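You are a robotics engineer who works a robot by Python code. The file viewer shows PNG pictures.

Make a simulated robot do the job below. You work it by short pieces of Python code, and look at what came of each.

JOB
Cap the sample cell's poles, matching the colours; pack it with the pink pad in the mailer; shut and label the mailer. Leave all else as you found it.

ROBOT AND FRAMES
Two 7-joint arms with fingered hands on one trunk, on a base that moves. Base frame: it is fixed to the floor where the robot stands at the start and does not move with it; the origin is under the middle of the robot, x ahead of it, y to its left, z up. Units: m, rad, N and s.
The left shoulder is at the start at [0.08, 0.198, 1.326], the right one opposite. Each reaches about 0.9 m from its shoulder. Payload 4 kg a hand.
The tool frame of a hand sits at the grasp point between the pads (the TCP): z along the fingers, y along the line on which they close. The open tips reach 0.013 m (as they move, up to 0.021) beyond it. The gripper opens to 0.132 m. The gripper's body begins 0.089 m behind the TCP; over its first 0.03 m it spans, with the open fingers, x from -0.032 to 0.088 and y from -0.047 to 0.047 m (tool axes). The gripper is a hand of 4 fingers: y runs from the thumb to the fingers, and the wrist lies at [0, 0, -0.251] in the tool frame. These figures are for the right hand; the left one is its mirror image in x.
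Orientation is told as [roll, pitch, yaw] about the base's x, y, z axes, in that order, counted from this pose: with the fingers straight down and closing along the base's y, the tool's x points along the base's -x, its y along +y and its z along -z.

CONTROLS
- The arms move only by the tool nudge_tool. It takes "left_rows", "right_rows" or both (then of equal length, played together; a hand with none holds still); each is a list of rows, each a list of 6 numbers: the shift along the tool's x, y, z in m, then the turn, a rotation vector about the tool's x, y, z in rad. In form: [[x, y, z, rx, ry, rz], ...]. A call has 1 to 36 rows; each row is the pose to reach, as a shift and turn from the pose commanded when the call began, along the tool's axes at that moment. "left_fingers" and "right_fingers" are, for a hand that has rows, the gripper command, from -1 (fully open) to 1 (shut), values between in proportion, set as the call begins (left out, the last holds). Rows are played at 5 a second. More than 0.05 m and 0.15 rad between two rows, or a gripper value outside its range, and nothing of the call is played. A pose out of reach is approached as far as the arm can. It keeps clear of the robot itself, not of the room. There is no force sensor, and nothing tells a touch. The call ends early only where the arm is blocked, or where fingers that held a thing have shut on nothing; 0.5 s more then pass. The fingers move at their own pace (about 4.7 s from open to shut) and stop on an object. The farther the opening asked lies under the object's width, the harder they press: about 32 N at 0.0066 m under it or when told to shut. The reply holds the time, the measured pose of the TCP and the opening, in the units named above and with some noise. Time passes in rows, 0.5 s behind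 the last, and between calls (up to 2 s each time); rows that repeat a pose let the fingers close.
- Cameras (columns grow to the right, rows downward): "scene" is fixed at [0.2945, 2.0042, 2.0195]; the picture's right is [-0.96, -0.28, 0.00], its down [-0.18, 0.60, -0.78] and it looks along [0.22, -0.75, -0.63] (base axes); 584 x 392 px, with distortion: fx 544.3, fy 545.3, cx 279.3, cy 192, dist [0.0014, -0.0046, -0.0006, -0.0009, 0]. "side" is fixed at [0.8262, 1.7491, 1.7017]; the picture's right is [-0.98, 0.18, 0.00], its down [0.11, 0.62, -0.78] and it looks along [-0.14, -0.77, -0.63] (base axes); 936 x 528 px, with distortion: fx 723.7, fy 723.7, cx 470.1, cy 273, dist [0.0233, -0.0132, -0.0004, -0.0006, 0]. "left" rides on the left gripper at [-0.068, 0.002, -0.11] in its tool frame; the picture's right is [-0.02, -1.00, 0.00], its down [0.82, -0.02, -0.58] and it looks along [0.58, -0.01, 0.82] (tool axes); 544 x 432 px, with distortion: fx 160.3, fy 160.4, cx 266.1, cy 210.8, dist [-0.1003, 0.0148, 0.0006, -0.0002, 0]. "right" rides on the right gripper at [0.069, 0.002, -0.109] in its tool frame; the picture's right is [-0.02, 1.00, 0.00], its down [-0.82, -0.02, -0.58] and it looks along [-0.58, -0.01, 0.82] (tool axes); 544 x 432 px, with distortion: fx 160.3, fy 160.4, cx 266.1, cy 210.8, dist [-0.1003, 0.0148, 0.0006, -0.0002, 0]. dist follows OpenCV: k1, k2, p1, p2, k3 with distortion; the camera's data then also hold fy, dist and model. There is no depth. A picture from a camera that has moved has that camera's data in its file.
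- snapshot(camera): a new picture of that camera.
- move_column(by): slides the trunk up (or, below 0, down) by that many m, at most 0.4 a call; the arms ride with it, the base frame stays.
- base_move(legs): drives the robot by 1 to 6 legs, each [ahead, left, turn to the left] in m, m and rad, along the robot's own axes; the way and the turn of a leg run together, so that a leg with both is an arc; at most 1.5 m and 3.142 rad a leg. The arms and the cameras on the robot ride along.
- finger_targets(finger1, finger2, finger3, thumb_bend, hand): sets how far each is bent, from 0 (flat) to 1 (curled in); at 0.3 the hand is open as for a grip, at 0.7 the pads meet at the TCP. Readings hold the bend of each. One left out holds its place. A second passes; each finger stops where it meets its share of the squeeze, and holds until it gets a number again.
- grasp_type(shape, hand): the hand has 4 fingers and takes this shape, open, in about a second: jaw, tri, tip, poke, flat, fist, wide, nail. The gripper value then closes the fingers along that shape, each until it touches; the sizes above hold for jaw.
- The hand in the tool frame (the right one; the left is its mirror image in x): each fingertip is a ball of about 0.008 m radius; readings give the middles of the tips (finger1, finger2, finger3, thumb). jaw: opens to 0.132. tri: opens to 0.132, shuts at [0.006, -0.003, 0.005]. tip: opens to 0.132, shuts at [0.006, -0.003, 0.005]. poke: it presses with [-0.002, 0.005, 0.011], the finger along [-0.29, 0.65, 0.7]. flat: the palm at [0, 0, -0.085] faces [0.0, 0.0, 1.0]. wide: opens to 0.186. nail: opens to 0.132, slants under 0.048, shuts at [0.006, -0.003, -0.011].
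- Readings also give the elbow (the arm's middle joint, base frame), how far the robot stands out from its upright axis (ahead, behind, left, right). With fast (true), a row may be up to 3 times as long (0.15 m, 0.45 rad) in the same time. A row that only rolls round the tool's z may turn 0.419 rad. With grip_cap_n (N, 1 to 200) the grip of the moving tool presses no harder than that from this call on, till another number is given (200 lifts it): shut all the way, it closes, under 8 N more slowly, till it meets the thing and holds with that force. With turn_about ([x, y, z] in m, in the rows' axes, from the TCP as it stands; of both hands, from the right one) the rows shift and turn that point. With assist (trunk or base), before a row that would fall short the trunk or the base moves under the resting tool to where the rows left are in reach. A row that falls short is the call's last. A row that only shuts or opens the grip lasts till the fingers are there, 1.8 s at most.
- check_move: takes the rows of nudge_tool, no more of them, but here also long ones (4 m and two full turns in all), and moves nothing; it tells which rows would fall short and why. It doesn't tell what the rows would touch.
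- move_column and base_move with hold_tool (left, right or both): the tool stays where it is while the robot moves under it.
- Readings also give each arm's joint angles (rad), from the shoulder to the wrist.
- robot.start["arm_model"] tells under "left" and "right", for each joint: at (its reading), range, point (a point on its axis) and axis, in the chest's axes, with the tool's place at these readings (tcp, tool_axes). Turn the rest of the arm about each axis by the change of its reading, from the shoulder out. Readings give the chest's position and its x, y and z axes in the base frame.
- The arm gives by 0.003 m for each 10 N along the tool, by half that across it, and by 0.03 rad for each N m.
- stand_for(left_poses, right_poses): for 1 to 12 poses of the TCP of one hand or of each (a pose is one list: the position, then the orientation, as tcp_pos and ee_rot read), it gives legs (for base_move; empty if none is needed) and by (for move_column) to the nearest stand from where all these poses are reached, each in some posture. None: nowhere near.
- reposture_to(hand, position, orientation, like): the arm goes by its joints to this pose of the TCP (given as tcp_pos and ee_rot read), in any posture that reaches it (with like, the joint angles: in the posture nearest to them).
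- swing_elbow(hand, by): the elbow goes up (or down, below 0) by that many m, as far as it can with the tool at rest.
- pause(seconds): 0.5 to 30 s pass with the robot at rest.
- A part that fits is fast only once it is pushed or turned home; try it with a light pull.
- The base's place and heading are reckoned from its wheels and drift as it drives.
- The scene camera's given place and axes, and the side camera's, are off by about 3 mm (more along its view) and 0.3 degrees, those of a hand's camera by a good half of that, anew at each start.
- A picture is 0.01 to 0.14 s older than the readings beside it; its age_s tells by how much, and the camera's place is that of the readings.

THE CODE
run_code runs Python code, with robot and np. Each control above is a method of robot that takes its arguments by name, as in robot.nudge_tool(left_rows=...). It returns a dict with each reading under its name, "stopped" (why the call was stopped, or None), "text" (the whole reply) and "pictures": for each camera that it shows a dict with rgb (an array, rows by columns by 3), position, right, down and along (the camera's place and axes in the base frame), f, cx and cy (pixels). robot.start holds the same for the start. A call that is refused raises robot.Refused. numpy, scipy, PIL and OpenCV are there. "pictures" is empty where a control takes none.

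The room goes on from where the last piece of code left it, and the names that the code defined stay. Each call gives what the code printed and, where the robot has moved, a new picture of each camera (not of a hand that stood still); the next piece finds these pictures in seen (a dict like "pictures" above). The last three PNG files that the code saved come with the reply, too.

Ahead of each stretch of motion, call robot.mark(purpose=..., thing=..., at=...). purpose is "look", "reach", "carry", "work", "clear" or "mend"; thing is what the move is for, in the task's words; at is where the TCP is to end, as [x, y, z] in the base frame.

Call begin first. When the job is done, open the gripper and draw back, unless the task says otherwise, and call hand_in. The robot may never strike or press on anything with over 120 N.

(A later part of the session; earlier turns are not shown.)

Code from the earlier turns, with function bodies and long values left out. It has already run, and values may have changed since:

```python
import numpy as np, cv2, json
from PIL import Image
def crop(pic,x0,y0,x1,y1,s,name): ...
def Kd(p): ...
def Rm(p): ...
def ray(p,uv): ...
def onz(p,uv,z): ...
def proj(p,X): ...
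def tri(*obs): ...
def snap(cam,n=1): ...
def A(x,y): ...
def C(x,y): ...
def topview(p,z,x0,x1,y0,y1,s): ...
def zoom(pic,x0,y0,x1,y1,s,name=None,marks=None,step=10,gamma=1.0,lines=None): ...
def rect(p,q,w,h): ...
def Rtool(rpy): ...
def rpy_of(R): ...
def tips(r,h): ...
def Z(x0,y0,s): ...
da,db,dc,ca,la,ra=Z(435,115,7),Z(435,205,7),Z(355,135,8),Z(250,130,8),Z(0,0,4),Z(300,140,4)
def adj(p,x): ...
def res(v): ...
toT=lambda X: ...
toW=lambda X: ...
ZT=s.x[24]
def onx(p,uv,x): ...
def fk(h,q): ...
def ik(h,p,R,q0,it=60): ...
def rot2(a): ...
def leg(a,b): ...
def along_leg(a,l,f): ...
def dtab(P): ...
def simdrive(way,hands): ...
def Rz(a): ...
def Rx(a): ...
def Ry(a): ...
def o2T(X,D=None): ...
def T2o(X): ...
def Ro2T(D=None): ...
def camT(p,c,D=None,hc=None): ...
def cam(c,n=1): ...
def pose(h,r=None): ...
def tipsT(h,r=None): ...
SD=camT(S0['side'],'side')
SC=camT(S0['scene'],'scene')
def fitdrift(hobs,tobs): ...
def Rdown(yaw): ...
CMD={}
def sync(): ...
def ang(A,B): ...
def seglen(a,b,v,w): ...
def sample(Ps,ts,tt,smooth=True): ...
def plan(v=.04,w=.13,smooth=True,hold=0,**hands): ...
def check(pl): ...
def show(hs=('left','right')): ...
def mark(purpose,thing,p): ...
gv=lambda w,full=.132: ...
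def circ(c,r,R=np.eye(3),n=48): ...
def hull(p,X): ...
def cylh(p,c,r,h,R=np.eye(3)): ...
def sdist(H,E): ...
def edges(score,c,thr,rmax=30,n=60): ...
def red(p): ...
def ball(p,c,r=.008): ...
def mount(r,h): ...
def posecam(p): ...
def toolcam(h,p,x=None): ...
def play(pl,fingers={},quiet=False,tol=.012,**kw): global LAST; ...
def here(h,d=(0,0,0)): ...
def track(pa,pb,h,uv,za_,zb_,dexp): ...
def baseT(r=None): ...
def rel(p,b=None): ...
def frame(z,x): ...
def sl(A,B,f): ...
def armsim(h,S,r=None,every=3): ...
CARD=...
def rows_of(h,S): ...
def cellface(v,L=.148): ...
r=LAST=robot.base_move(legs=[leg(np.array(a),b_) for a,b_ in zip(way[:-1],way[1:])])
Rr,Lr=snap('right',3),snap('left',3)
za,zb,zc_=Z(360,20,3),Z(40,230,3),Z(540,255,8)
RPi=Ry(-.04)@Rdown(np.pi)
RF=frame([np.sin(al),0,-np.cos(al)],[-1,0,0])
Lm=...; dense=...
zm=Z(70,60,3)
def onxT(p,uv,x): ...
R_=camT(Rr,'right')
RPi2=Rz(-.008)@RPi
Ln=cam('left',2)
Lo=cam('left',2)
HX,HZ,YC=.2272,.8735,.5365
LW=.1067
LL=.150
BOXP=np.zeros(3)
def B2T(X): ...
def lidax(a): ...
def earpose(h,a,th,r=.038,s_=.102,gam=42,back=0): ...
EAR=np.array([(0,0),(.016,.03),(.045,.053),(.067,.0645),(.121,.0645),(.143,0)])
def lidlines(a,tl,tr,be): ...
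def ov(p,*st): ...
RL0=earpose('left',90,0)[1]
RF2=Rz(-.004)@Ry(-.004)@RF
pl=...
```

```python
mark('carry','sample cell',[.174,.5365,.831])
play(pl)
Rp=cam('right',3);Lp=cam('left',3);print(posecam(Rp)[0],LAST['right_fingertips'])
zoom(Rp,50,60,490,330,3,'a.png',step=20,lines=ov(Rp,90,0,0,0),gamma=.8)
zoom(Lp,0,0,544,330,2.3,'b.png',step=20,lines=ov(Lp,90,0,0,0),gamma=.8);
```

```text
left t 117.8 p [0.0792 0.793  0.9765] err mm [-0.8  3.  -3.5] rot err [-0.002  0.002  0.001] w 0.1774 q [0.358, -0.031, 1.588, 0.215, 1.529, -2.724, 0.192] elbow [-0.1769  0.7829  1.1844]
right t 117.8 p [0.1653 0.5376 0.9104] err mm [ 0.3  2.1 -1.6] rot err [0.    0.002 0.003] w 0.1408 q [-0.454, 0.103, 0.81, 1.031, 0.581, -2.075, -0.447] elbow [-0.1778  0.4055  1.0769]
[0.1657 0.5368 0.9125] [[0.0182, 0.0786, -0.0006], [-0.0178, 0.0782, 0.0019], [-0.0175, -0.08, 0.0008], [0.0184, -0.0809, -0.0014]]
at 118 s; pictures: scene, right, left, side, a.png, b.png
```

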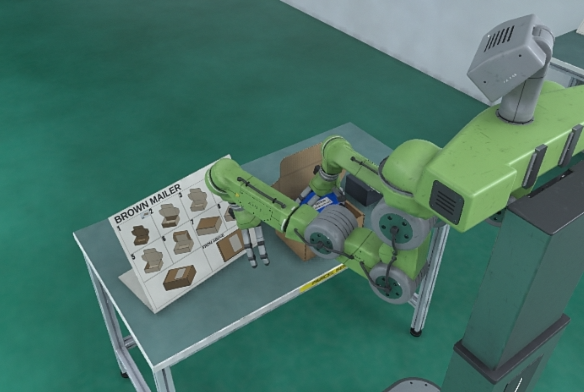

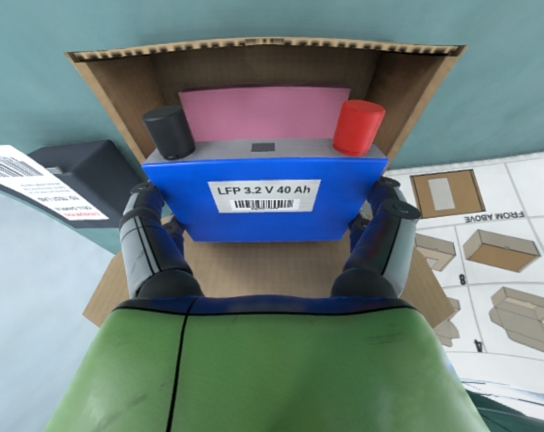

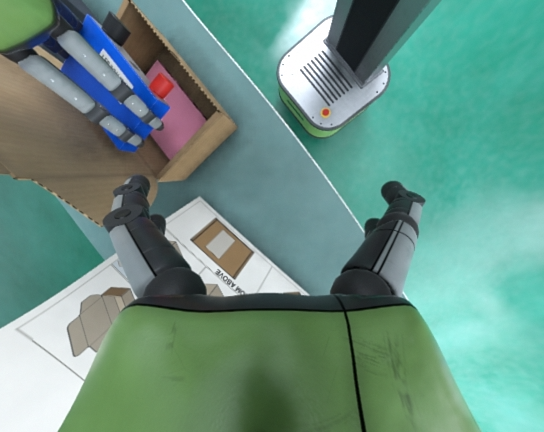

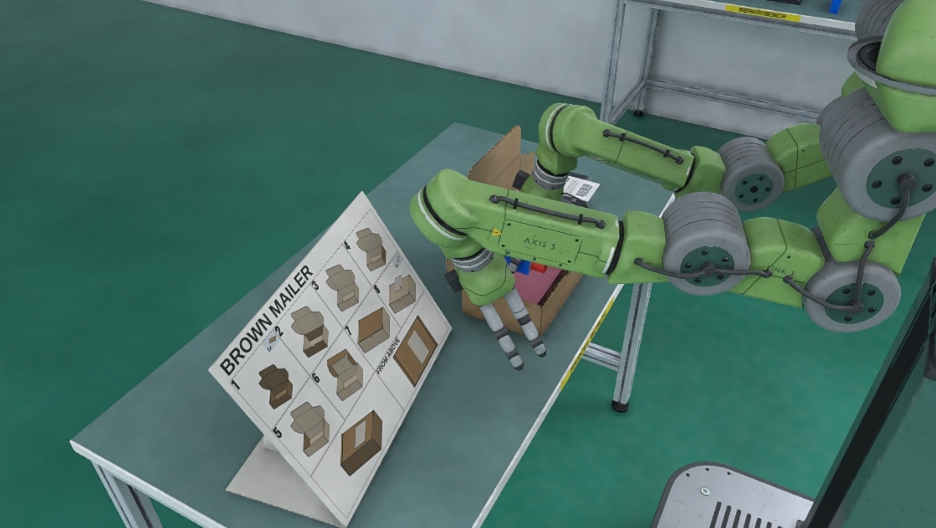

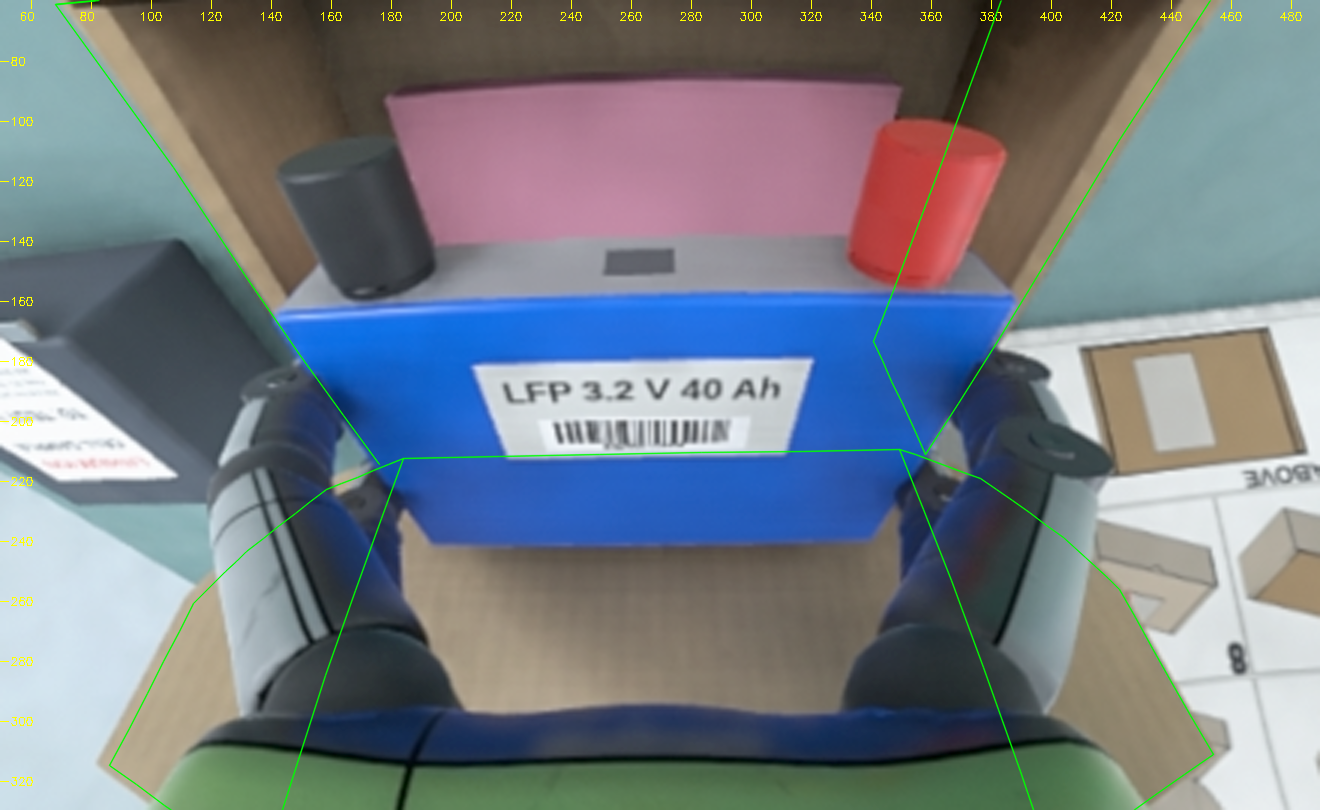

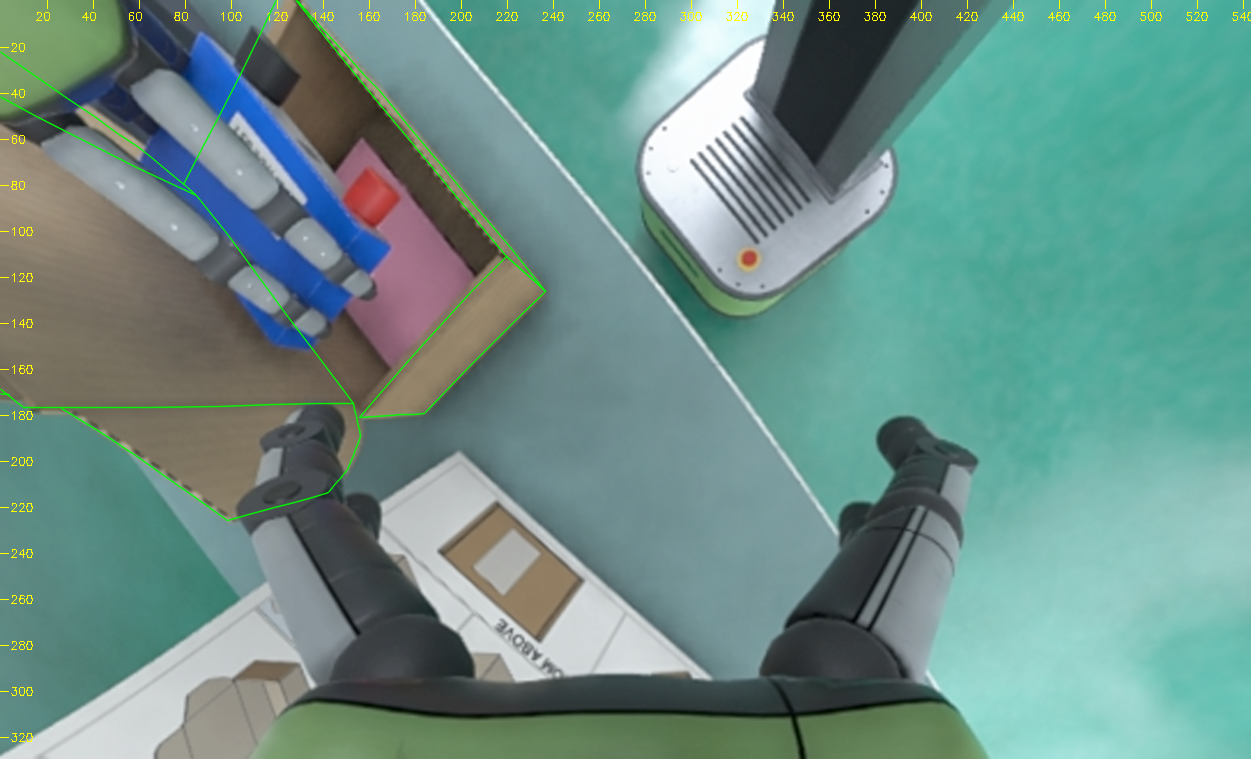

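```python
play(plan(right=[([.170,.535,.885],RF2),([.1715,.535,.848],RF2),([.1715,.535,.834],RF2)],left=[here('left')]*3,v=[.014,.014,.004]),fingers={'left':gv(.028,.186)})
Rq=cam('right',3);Lq=cam('left',3);print(posecam(Rq)[0])
zoom(Rq,50,40,490,300,2.6,'a.png',step=20,gamma=.8);zoom(Lq,60,0,260,200,5,'b.png',step=20,gamma=.8);
```

```text
right t 120.8 p [0.1712 0.5357 0.834 ] err mm [-0.3  0.7  0. ] rot err [-0.002  0.004  0.003] w 0.1408 q [-0.445, 0.147, 0.635, 0.969, 0.442, -1.801, -0.571] elbow [-0.1802  0.402   1.0575]
left t 120.8 p [0.0788 0.7907 0.9782] err mm [-1.2  0.7 -1.8] rot err [-0.001  0.     0.001] w 0.0293 q [0.354, -0.038, 1.595, 0.215, 1.529, -2.723, 0.195] elbow [-0.179   0.7858  1.1814]
[0.1731 0.5366 0.8346]
at 121 s; pictures: scene, right, left, side, a.png, b.png
```

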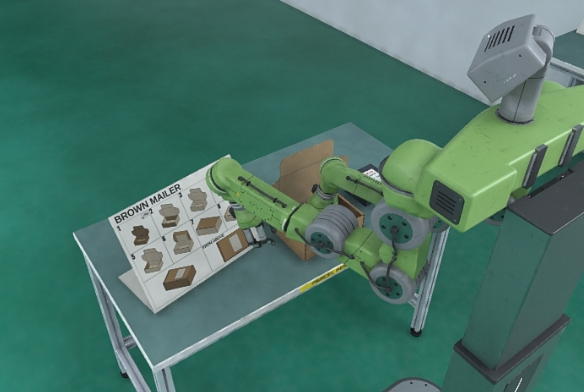

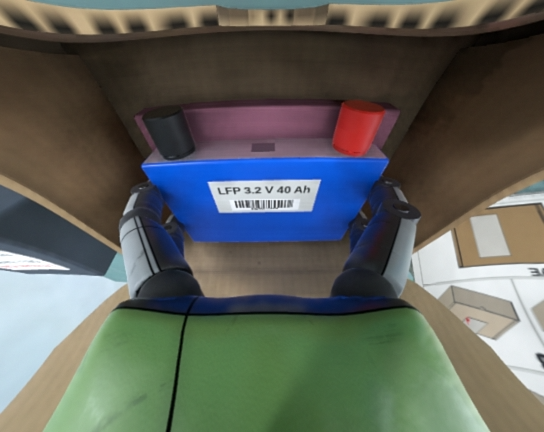

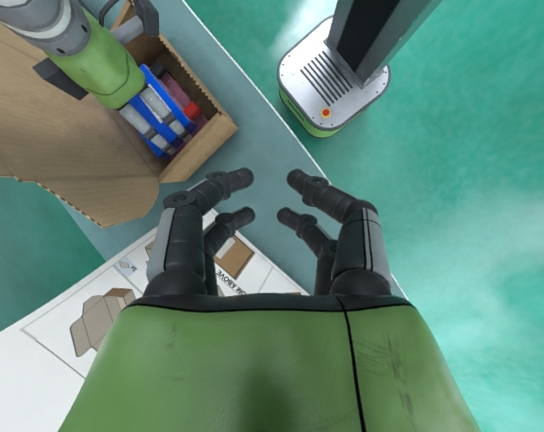

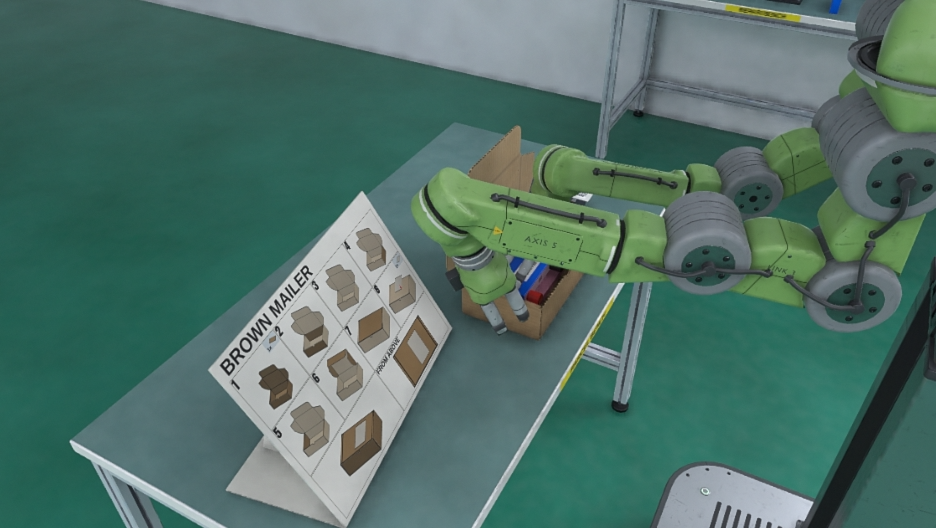

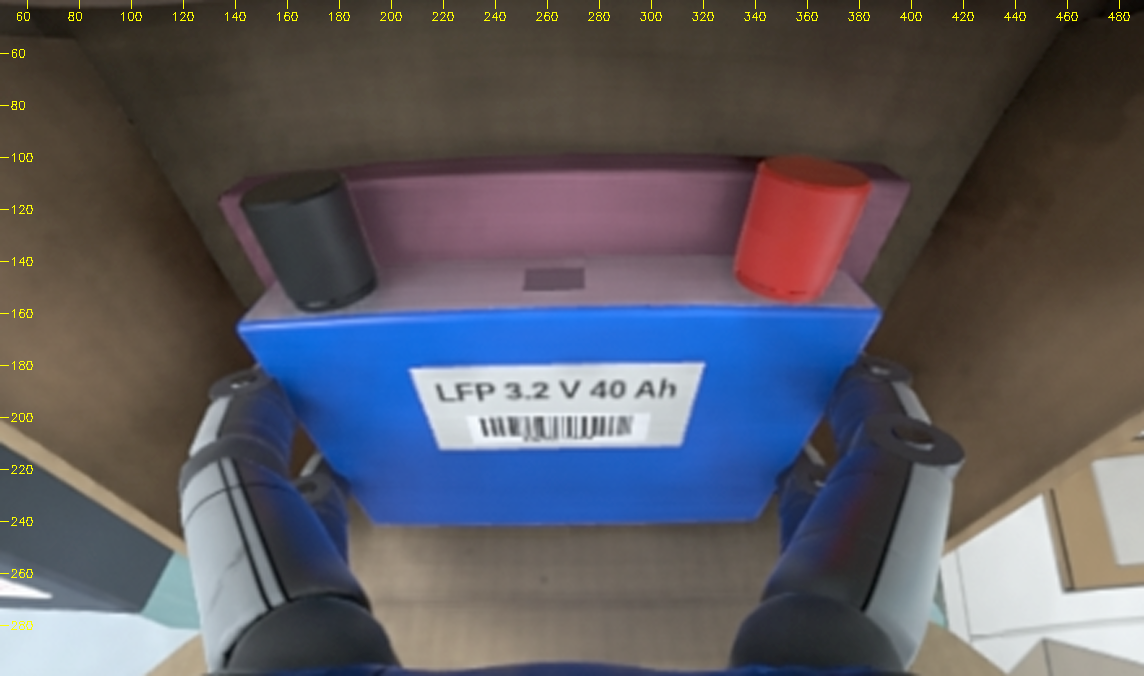

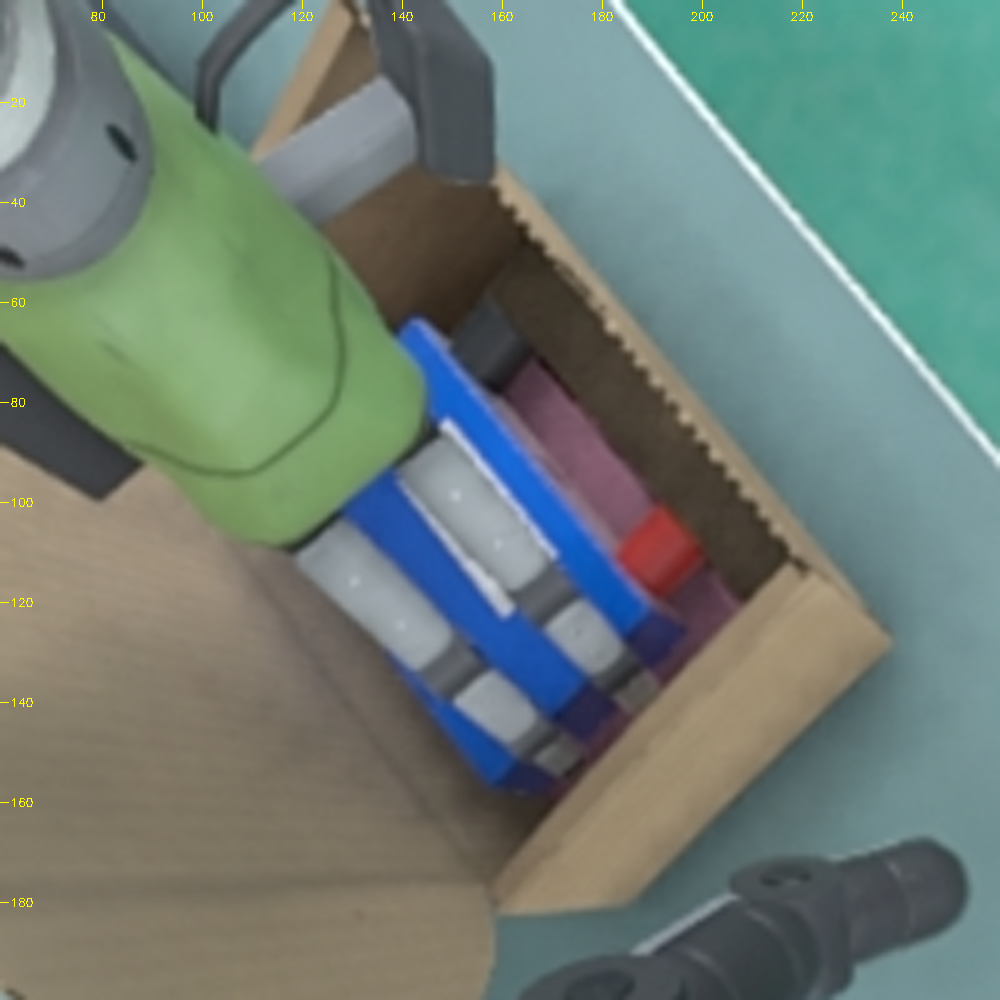

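```python
play(plan(right=[here('right',[0,0,-.002])],hold=3),fingers={'right':gv(.160,.186)})
print(LAST['right_fingertips'])
Rs=cam('right',3)
Image.fromarray(np.hstack([zoom(p,110,80,430,280,2,step=20) for p in(Rq,Rs)])).save('a.png')
def trysim(h,poses,chest_d=(0,0,0),q0=None,every=2,verbose=True):
    q=np.array(LAST[h+'_joint angles'] if q0 is None else q0);c=o2T(LAST['chest position'])+chest_d;Rc=Ro2T()@np.array(LAST['chest axes']).T;out=[]
    for i,(p,R) in enumerate(poses):
        q,e=ik(h,Rc.T@(p-c),Rc.T@R,q);out.append(np.r_[q,e])
        if verbose and (i%every==0 or i==len(poses)-1): print(h,i,np.round(q,2),round(e,4),np.round(fk(h,q)[2][3]@Rc.T+c,2))
    return np.array(out)
for gam in(42,30,20):
  for cd in[(0,0,0),(0,0,.1),(-.04,0,.1)]:
    S=[earpose('left',90,t,gam=gam) for t in np.linspace(0,98,10)]+[earpose('left',a,98,gam=gam) for a in np.linspace(85,43,8)]
    o=trysim('left',S,cd,verbose=False);print(gam,cd,np.round(o[0],2),np.round(o[9],2),np.round(o[-1],3))
```

```text
right t 122.1 p [0.1716 0.5358 0.8323] err mm [0.1 0.8 0.3] rot err [0.001 0.002 0.003] w 0.1632 q [-0.445, 0.152, 0.628, 0.965, 0.438, -1.791, -0.576] elbow [-0.1802  0.402   1.0575]
[[0.0183, 0.0903, -0.0047], [-0.0182, 0.0904, -0.0056], [-0.0181, -0.0908, -0.0053], [0.0187, -0.0879, -0.0037]]
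42 (0, 0, 0) [ 0.22  0.58  0.82  0.22  1.49 -2.18  0.64  0.  ] [-0.3  -0.6   1.59  0.85  0.07 -1.39  2.43  0.  ] [-0.383 -0.336  0.017  1.925 -1.076 -0.52   2.997  0.042]
42 (0, 0, 0.1) [ 0.22  0.71  0.47  0.2   1.32 -1.9   0.32  0.  ] [-0.3  -0.56  1.44  0.69 -0.08 -1.09  2.43  0.  ] [-0.294 -0.219 -0.149  1.803 -1.135 -0.347  2.997  0.082]
42 (-0.04, 0, 0.1) [ 0.21  1.   -0.1   0.52  1.32 -1.92  0.36  0.01] [-0.27  0.07  0.29  1.51  0.11 -1.42  2.4   0.  ] [-0.274 -0.125 -0.133  1.699 -1.143 -0.335  2.997  0.077]
30 (0, 0, 0) [ 0.15  0.53  0.98  0.16  1.27 -2.14  0.67  0.  ] [-0.26 -0.4   1.62  0.63  0.29 -1.65  2.46  0.  ] [-0.46  -0.405  0.174  1.859 -0.884 -0.699  2.968  0.   ]
30 (0, 0, 0.1) [ 0.15  0.57  0.66  0.26  1.13 -1.91  0.45  0.  ] [-0.26 -0.37  1.39  0.64  0.18 -1.39  2.4   0.  ] [-0.364 -0.209 -0.141  1.777 -1.004 -0.479  2.997  0.032]
30 (-0.04, 0, 0.1) [ 0.14  1.02  0.12  0.22  1.06 -1.75  0.32  0.  ] [-0.24 -0.17  1.34  0.43  0.16 -1.32  2.36  0.  ] [-0.332 -0.096 -0.152  1.676 -1.023 -0.452  2.997  0.027]
20 (0, 0, 0) [ 0.08  0.51  1.02  0.2   1.11 -2.17  0.74  0.  ] [-0.22 -0.18  1.62  0.4   0.45 -1.83  2.5   0.  ] [-0.416 -0.908  1.15   1.298 -0.675 -0.683  2.813  0.   ]
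20 (0, 0, 0.1) [ 0.08  0.51  0.73  0.31  0.97 -1.93  0.55  0.  ] [-0.22 -0.18  1.33  0.52  0.35 -1.61  2.42  0.  ] [-0.415 -0.451  0.38   1.489 -0.856 -0.597  2.976  0.   ]
20 (-0.04, 0, 0.1) [ 0.07  0.88  0.33  0.24  0.9  -1.78  0.45  0.  ] [-0.21  0.04  1.2   0.39  0.33 -1.55  2.39  0.  ] [-0.358 -0.457  0.636  1.2   -0.894 -0.517  2.962  0.   ]
at 122 s; pictures: scene, right, side, a.png
```

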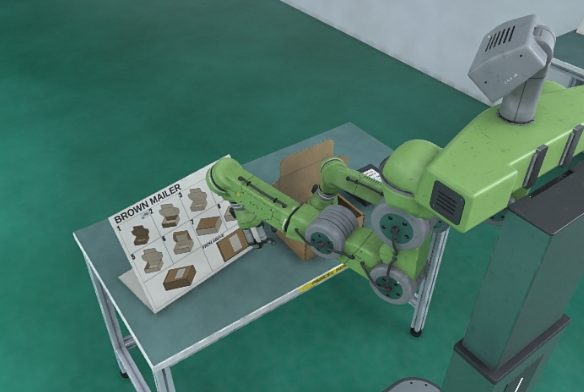

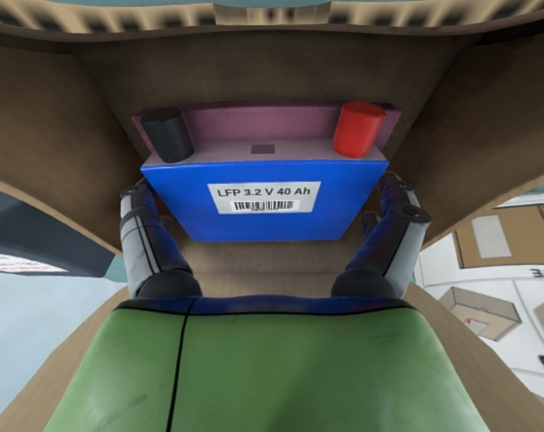

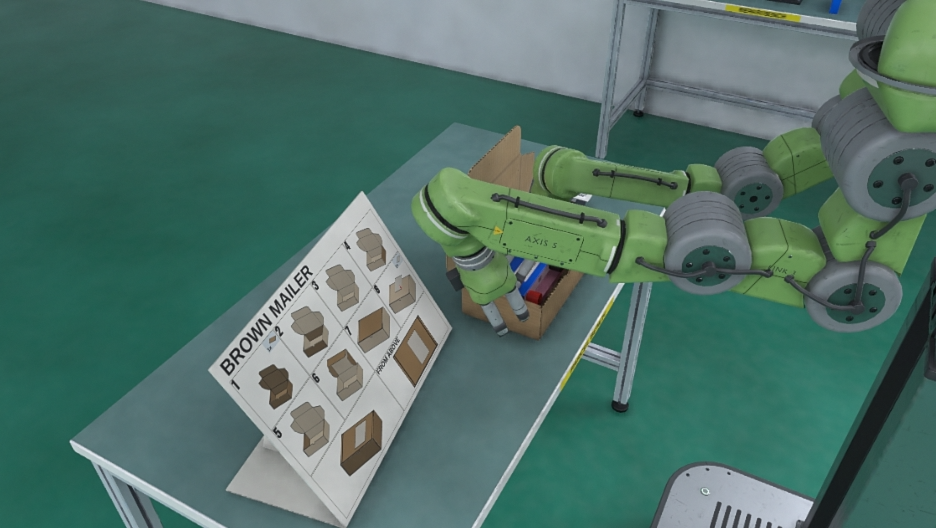

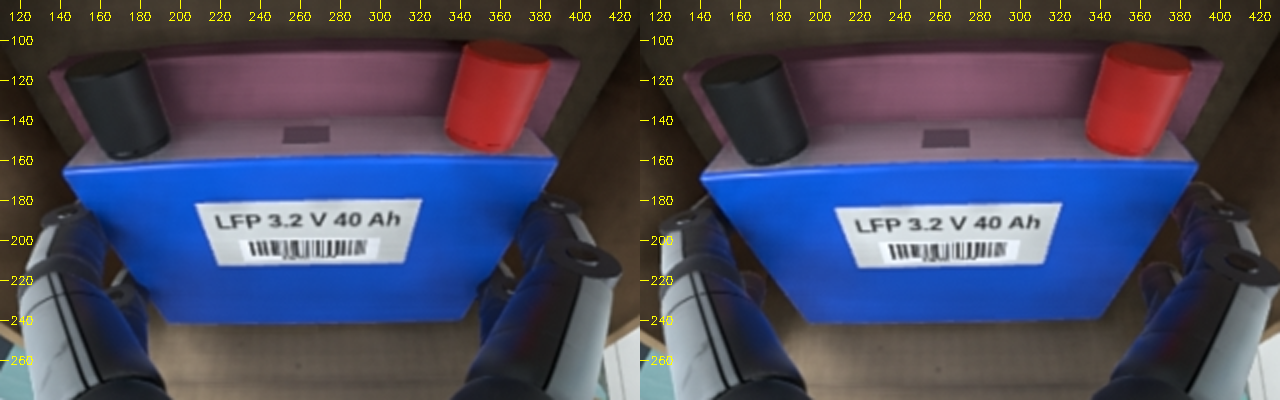

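```python
for gam in(42,35):
  for cd in[(0,0,-.08),(0,0,-.14),(0,0,-.2)]:
    S=[earpose('left',90,0,gam=gam,back=.06)]+[earpose('left',90,t,gam=gam) for t in np.linspace(0,98,10)]+[earpose('left',a,98,gam=gam) for a in np.linspace(85,43,8)]
    o=trysim('left',S,cd,verbose=False);print(gam,cd,np.round(o[0],2),np.round(o[10],2),np.round(o[-1],3))
```

```text
42 (0, 0, -0.08) [ 0.29  0.72  0.92  0.21  1.81 -2.58  1.02  0.  ] [-0.3  -0.42  1.44  1.12  0.25 -1.77  2.49  0.  ] [-0.471 -0.17  -0.301  2.239 -1.019 -0.698  2.997  0.009]
42 (0, 0, -0.14) [ 0.29  0.83  0.95  0.14  1.96 -2.72  1.2   0.  ] [-0.3  -0.31  1.49  1.12  0.35 -1.97  2.55  0.  ] [-0.494 -0.646  0.62   1.866 -0.966 -0.757  2.956  0.   ]
42 (0, 0, -0.2) [ 0.29  0.99  0.94  0.05  2.09 -2.84  1.36  0.  ] [-0.31 -0.16  1.52  1.08  0.47 -2.18  2.62  0.  ] [-0.495 -0.679  0.755  1.94  -0.752 -0.858  2.743  0.   ]
35 (0, 0, -0.08) [ 0.24  0.71  0.99  0.19  1.7  -2.59  1.05  0.  ] [-0.28 -0.33  1.51  0.96  0.38 -1.91  2.54  0.  ] [-0.477 -0.708  0.712  1.714 -0.917 -0.731  2.968  0.   ]
35 (0, 0, -0.14) [ 0.24  0.84  1.02  0.11  1.84 -2.73  1.22  0.  ] [-0.28 -0.22  1.57  0.93  0.48 -2.1   2.61  0.  ] [-0.477 -0.782  0.872  1.785 -0.722 -0.828  2.78   0.   ]
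35 (0, 0, -0.2) [ 0.24  1.01  0.97  0.04  1.98 -2.86  1.38  0.  ] [-0.28 -0.06  1.59  0.87  0.6  -2.31  2.7   0.  ] [-0.478 -0.728  0.892  1.922 -0.512 -0.993  2.602  0.   ]
at 122 s; pictures: none, as the robot has not moved
```

```python
EP=lambda h,a,th,**k:earpose(h,a,th,**{**dict(r=.040,s_=.102,gam=33),**k})
up=lambda P,d:(P[0]+np.array(d,float),P[1])
def handpts(h,w):
    sg=1 if h=='right' else -1;P=[]
    t=w/2+.008;k=.040+w*.2
    for x in(-.018,.018):
        for s2 in(-1,1):
            P+=[(x,s2*t,.005,.008),(x,s2*(t*.55+k*.45+.003),-.013,.010),(x,s2*k,-.038,.012),(x,s2*(k+.035)/2,-.062,.011),(x,s2*.033,-.095,.016),(x,s2*.028,-.12,.017)]
    P+=[(sg*.076,0,-.118,.02),(-sg*.035,0,-.12,.015),(0,0,-.16,.035),(0,0,-.2,.042),(0,0,-.251,.056)]
    return np.array(P)
def panels(a,tl,tr,be):
    L=lidlines(a,tl,tr,be);out=[]
    for l in L[:4]:
        c=l.mean(0);b_=dense(l,14);out.append(np.vstack([c+(b_-c)*f for f in np.linspace(0,1,9)]))
    out.append(dense(L[4],50));return out
from scipy.spatial import cKDTree
def clear(h,S,w,obst):
    ws=np.broadcast_to(w,len(S));T_=cKDTree(obst);o=[]
    for (p,R),w_ in zip(S,ws):
        H=handpts(h,w_);o.append((T_.query(p+H[:,:3]@R.T)[0]-H[:,3]).min())
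    return np.round(np.array(o)*1e3).astype(int)
lift=here('right',[-.018,0,.075])
c0=CMD['right'];CMD['right']=lift
PL,PR=up(EP('left',90,0),[0,0,.10]),up(EP('right',90,0),[0,0,.10])
pl2=plan(left=[([.11,.77,1.01],sl(CMD['left'][1],PL[1],.3)),([.17,.72,1.06],sl(CMD['left'][1],PL[1],.7)),PL],
         right=[([.13,.48,.96],sl(lift[1],PR[1],.22)),([.155,.385,1.04],sl(lift[1],PR[1],.7)),PR],w=.095)
print(clear('left',pl2['left'],.028,np.vstack(panels(90,0,0,0))),clear('left',pl2['left']+[EP('left',90,0)],.028,CARD))
n=len(pl2['right']);print(clear('right',pl2['right'],np.maximum(.028,.163-.0056*np.arange(n)),np.vstack(panels(90,0,0,0))))
CMD['right']=c0
check({'left':[here('left')]+pl2['left'],'right':[lift]+pl2['right']})
S={h:[up(P,[0,0,.10]) for P in [EP(h,90,t) for t in(0,25,50,75,98)]+[EP(h,a,98) for a in(75,60,45,40)]] for h in('left','right')}
check({'left':[here('left')]+pl2['left'][::2]+S['left'],'right':[lift]+pl2['right'][::2]+S['right']})
```

```text
[109 104 100  94  88  83  79  76  73  69  65  62  58  56  48  39  32  28  28] [156 153 150 147 145 143 141 139 137 135 133 130 126 121 116 110 104  97  89  39]
[29 37 48 46 41 37 31 27 21 16 17 20 22 18 16 14 18 28 41]
check 20 every row is in reach
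left fingertips at the last pose, as now bent (base frame): [[0.697, 0.79, 1.08], [0.717, 0.813, 1.06], [0.684, 0.842, 1.06], [0.664, 0.819, 1.08]]
right fingertips at the last pose, as now bent (base frame): [[0.572, 0.547, 1.09], [0.552, 0.525, 1.071], [0.417, 0.645, 1.071], [0.44, 0.667, 1.09]]
check 20 every row is in reach
left fingertips at the last pose, as now bent (base frame): [[0.605, 0.868, 1.022], [0.599, 0.867, 0.987], [0.573, 0.832, 0.992], [0.579, 0.832, 1.027]]
right fingertips at the last pose, as now bent (base frame): [[0.381, 0.64, 1.018], [0.381, 0.646, 0.983], [0.512, 0.77, 1.002], [0.511, 0.76, 1.038]]
at 122 s; pictures: scene, side
```

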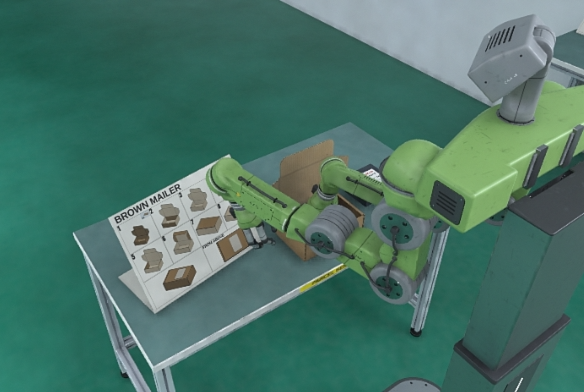

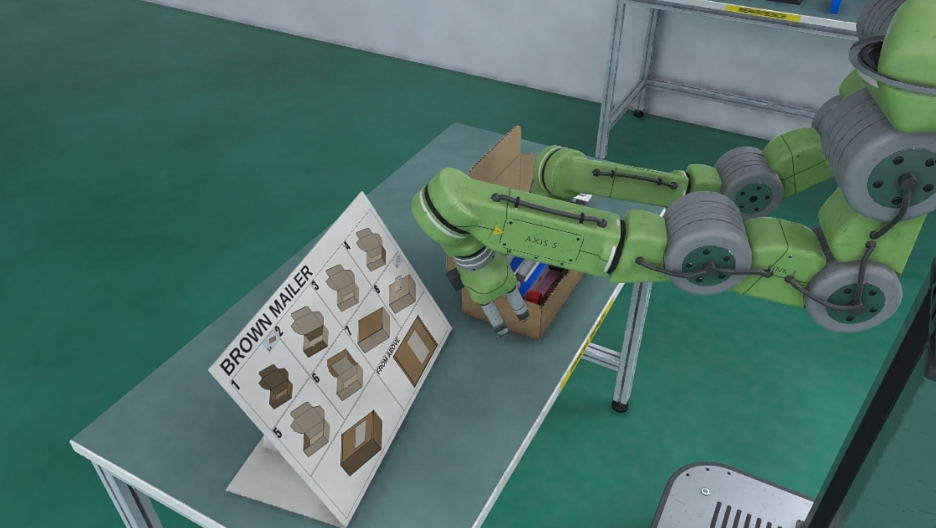

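```python
mark('clear','sample cell',lift[0])
play(plan(right=[lift],v=.02))
Rt_=cam('right',3);Lt_=cam('left',3)
Image.fromarray(np.hstack([zoom(Rt_,120,20,420,260,2.5,step=20,gamma=.8),zoom(Lt_,60,0,260,200,3,step=20,gamma=.8)])).save('a.png')
pl2=plan(left=[([.11,.77,1.01],sl(CMD['left'][1],PL[1],.3)),([.17,.72,1.06],sl(CMD['left'][1],PL[1],.7)),PL],
         right=[([.115,.47,.965],sl(lift[1],PR[1],.22)),([.135,.372,1.055],sl(lift[1],PR[1],.7)),PR],w=.085)
n=len(pl2['right']);cl=clear('right',pl2['right'],np.maximum(.028,.163-.0056*np.arange(n)),np.vstack(panels(90,0,0,0)));print(cl)
if 'every row' in check(pl2)['text'] and cl.min()>18:
    mark('reach',"mailer lid's side flaps",EP('right',90,0)[0])
    play(pl2,fingers={'right':gv(.028,.186)})
    Ru=cam('right',3);Lu=cam('left',3)
    Image.fromarray(np.hstack([zoom(p,130,0,400,300,2.5,step=20,lines=ov(p,90,0,0,0)) for p in(Lu,Ru)])).save('b.png')
    print(posecam(Lu)[0],posecam(Ru)[0])
```

```text
right t 123.4 p [0.1546 0.5359 0.9082] err mm [1.1 0.9 1.2] rot err [0.002 0.    0.006] w 0.16 q [-0.461, 0.051, 0.841, 1.051, 0.576, -2.072, -0.442] elbow [-0.1842  0.405   1.076 ]
[28 37 48 60 59 55 51 47 43 39 38 42 48 49 47 44 39 31 26 28 36]
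check 21 every row is in reach
left fingertips at the last pose, as now bent (base frame): [[0.697, 0.79, 1.08], [0.717, 0.813, 1.06], [0.684, 0.842, 1.06], [0.664, 0.819, 1.08]]
right fingertips at the last pose, as now bent (base frame): [[0.572, 0.549, 1.088], [0.551, 0.526, 1.07], [0.42, 0.644, 1.069], [0.44, 0.667, 1.09]]
left t 128.8 p [0.2269 0.6853 1.0745] err mm [-0.3  2.1 -1. ] rot err [-0.002 -0.002  0.002] w 0.0275 q [0.175, 0.588, 1.031, 0.267, 1.587, -2.489, 1.009] elbow [-0.0732  0.7685  1.2256]
right t 128.8 p [0.2258 0.3908 1.0743] err mm [-1.4  1.  -1.2] rot err [-0.002 -0.001  0.003] w 0.0279 q [0.134, 0.59, 1.091, 0.182, 1.522, -2.414, 0.963] elbow [-0.0755  0.2973  1.2353]
[0.2258 0.6863 1.0727] [0.2273 0.3908 1.0744]
at 129 s; pictures: scene, right, left, side, a.png, b.png
```

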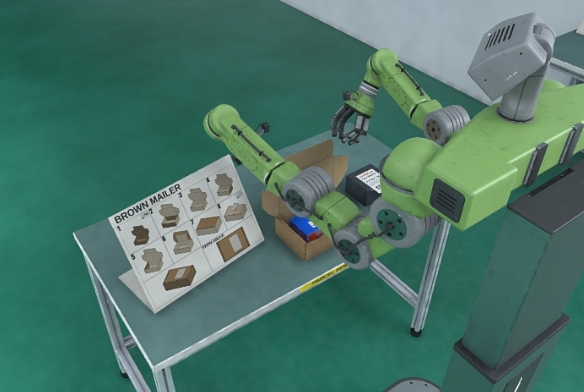

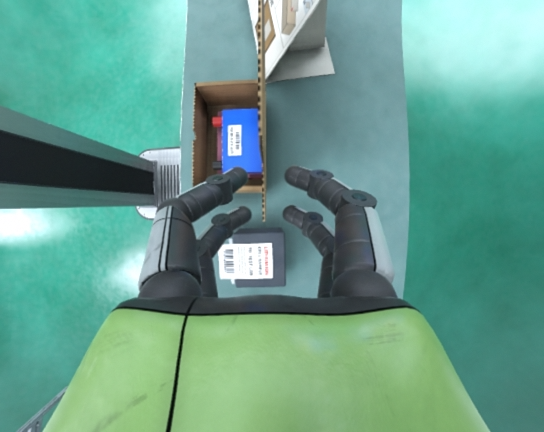

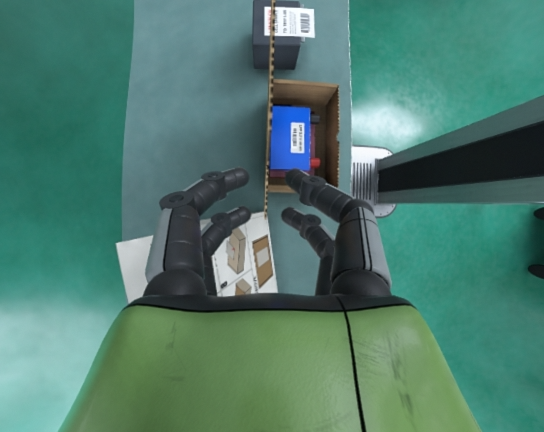

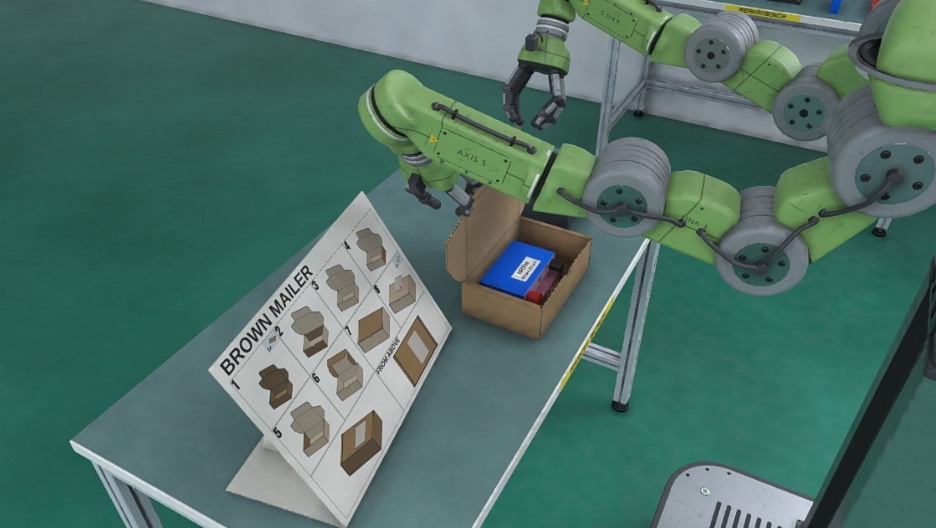

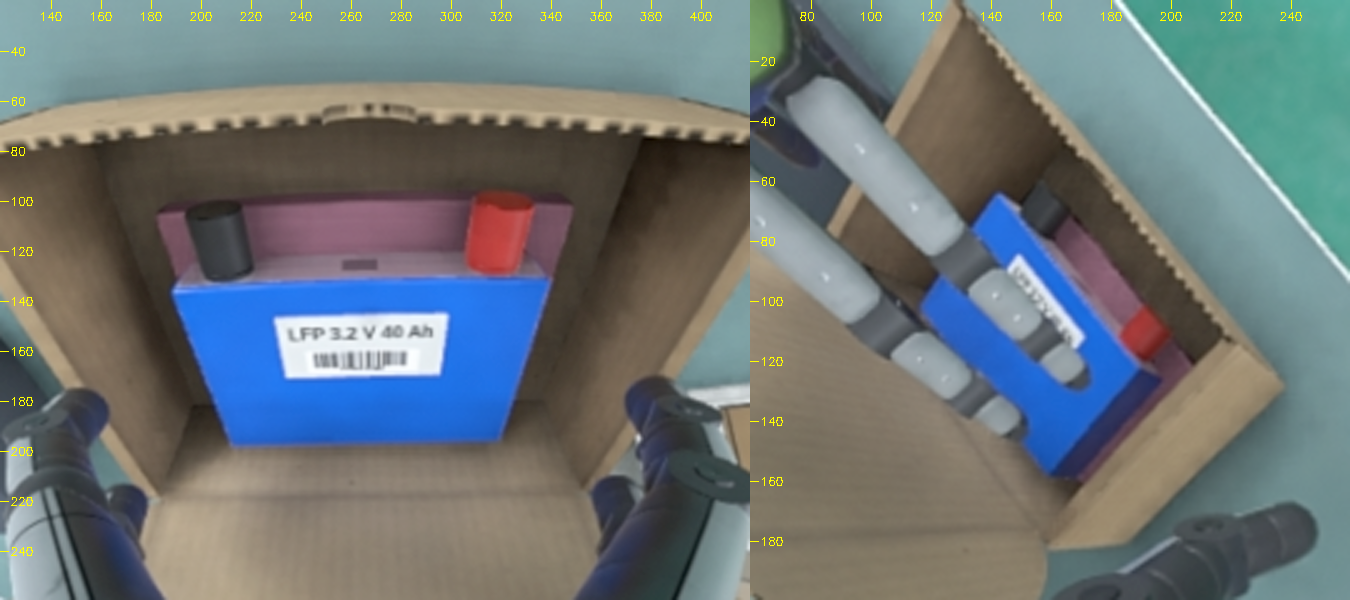

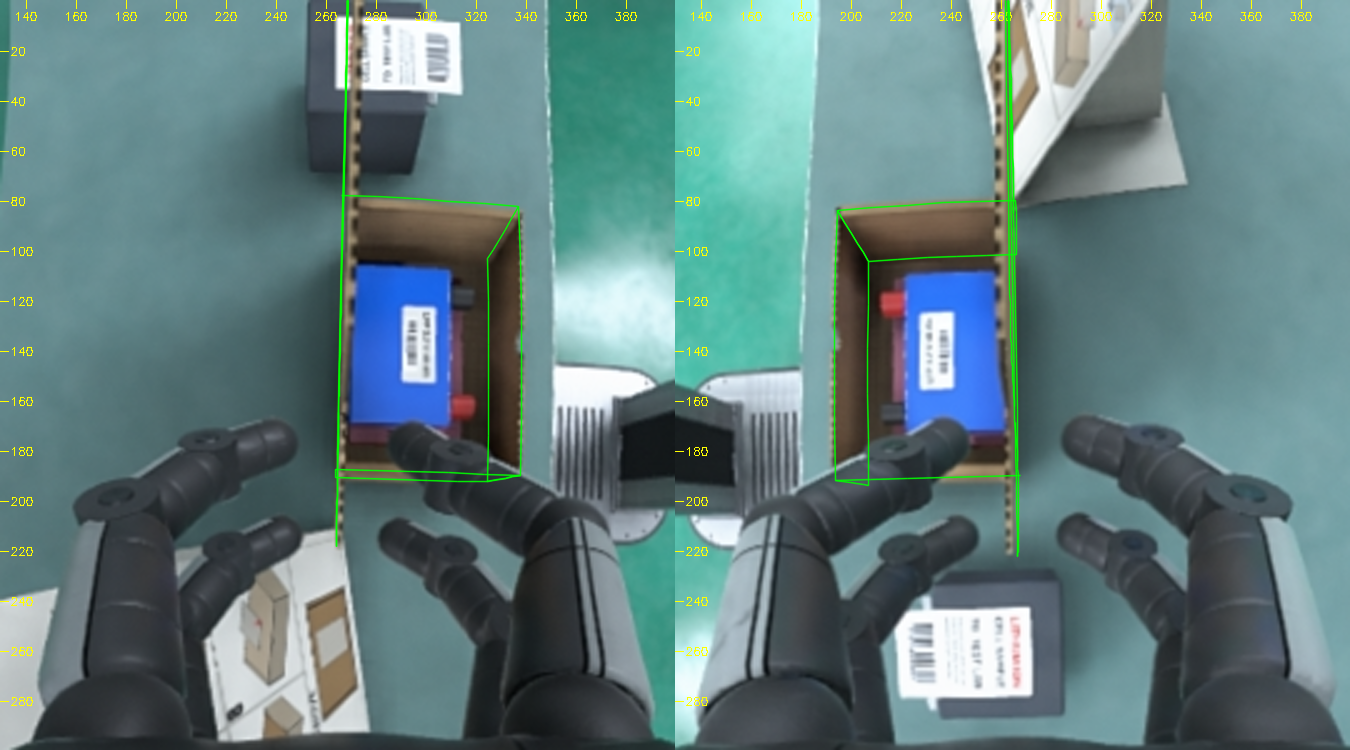

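```python
cz=LAST['chest position'][2]
r=LAST=robot.move_column(by=-.10);print(r['stopped'],r['chest position'],cz,r['trunk travel left (down, up)'])
for h in CMD: CMD[h]=here(h,[0,0,-.10])
show()
Ru=cam('right',3);Lu=cam('left',3)
Image.fromarray(np.hstack([zoom(p,180,90,350,270,4,step=10,lines=[ball(p,t) for t in tipsT(p['name'])]) for p in(Lu,Ru)])).save('b.png')
print(posecam(Lu)[0],posecam(Ru)[0],LAST['left_fingertips'],LAST['right_fingertips'])
```

```text
None [0.1179, 1.1238, 1.2226] 1.3217 [-0.63, 0.21]
left t 130.6 p [0.2263 0.6849 0.9744] err mm [-0.9  1.7 -1.1] rot err [-0.002 -0.003  0.003] w 0.0275 q [0.175, 0.592, 1.019, 0.279, 1.59, -2.492, 1.012] elbow [-0.0731  0.771   1.1255]
right t 130.6 p [0.2278 0.391  0.9749] err mm [ 0.6  1.2 -0.6] rot err [-0.002 -0.001  0.003] w 0.0279 q [0.136, 0.583, 1.04, 0.265, 1.56, -2.457, 1.011] elbow [-0.0749  0.2965  1.1245]
[0.2268 0.6856 0.9731] [0.2269 0.3901 0.9751] [[-0.0175, 0.022, 0.0054], [0.0176, 0.0222, 0.0054], [0.0174, -0.0218, 0.0052], [-0.018, -0.0222, 0.0065]] [[0.0178, 0.0214, 0.0055], [-0.0173, 0.0219, 0.005], [-0.0178, -0.0216, 0.0045], [0.0187, -0.0218, 0.0051]]
at 131 s; pictures: scene, right, left, side, b.png
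```

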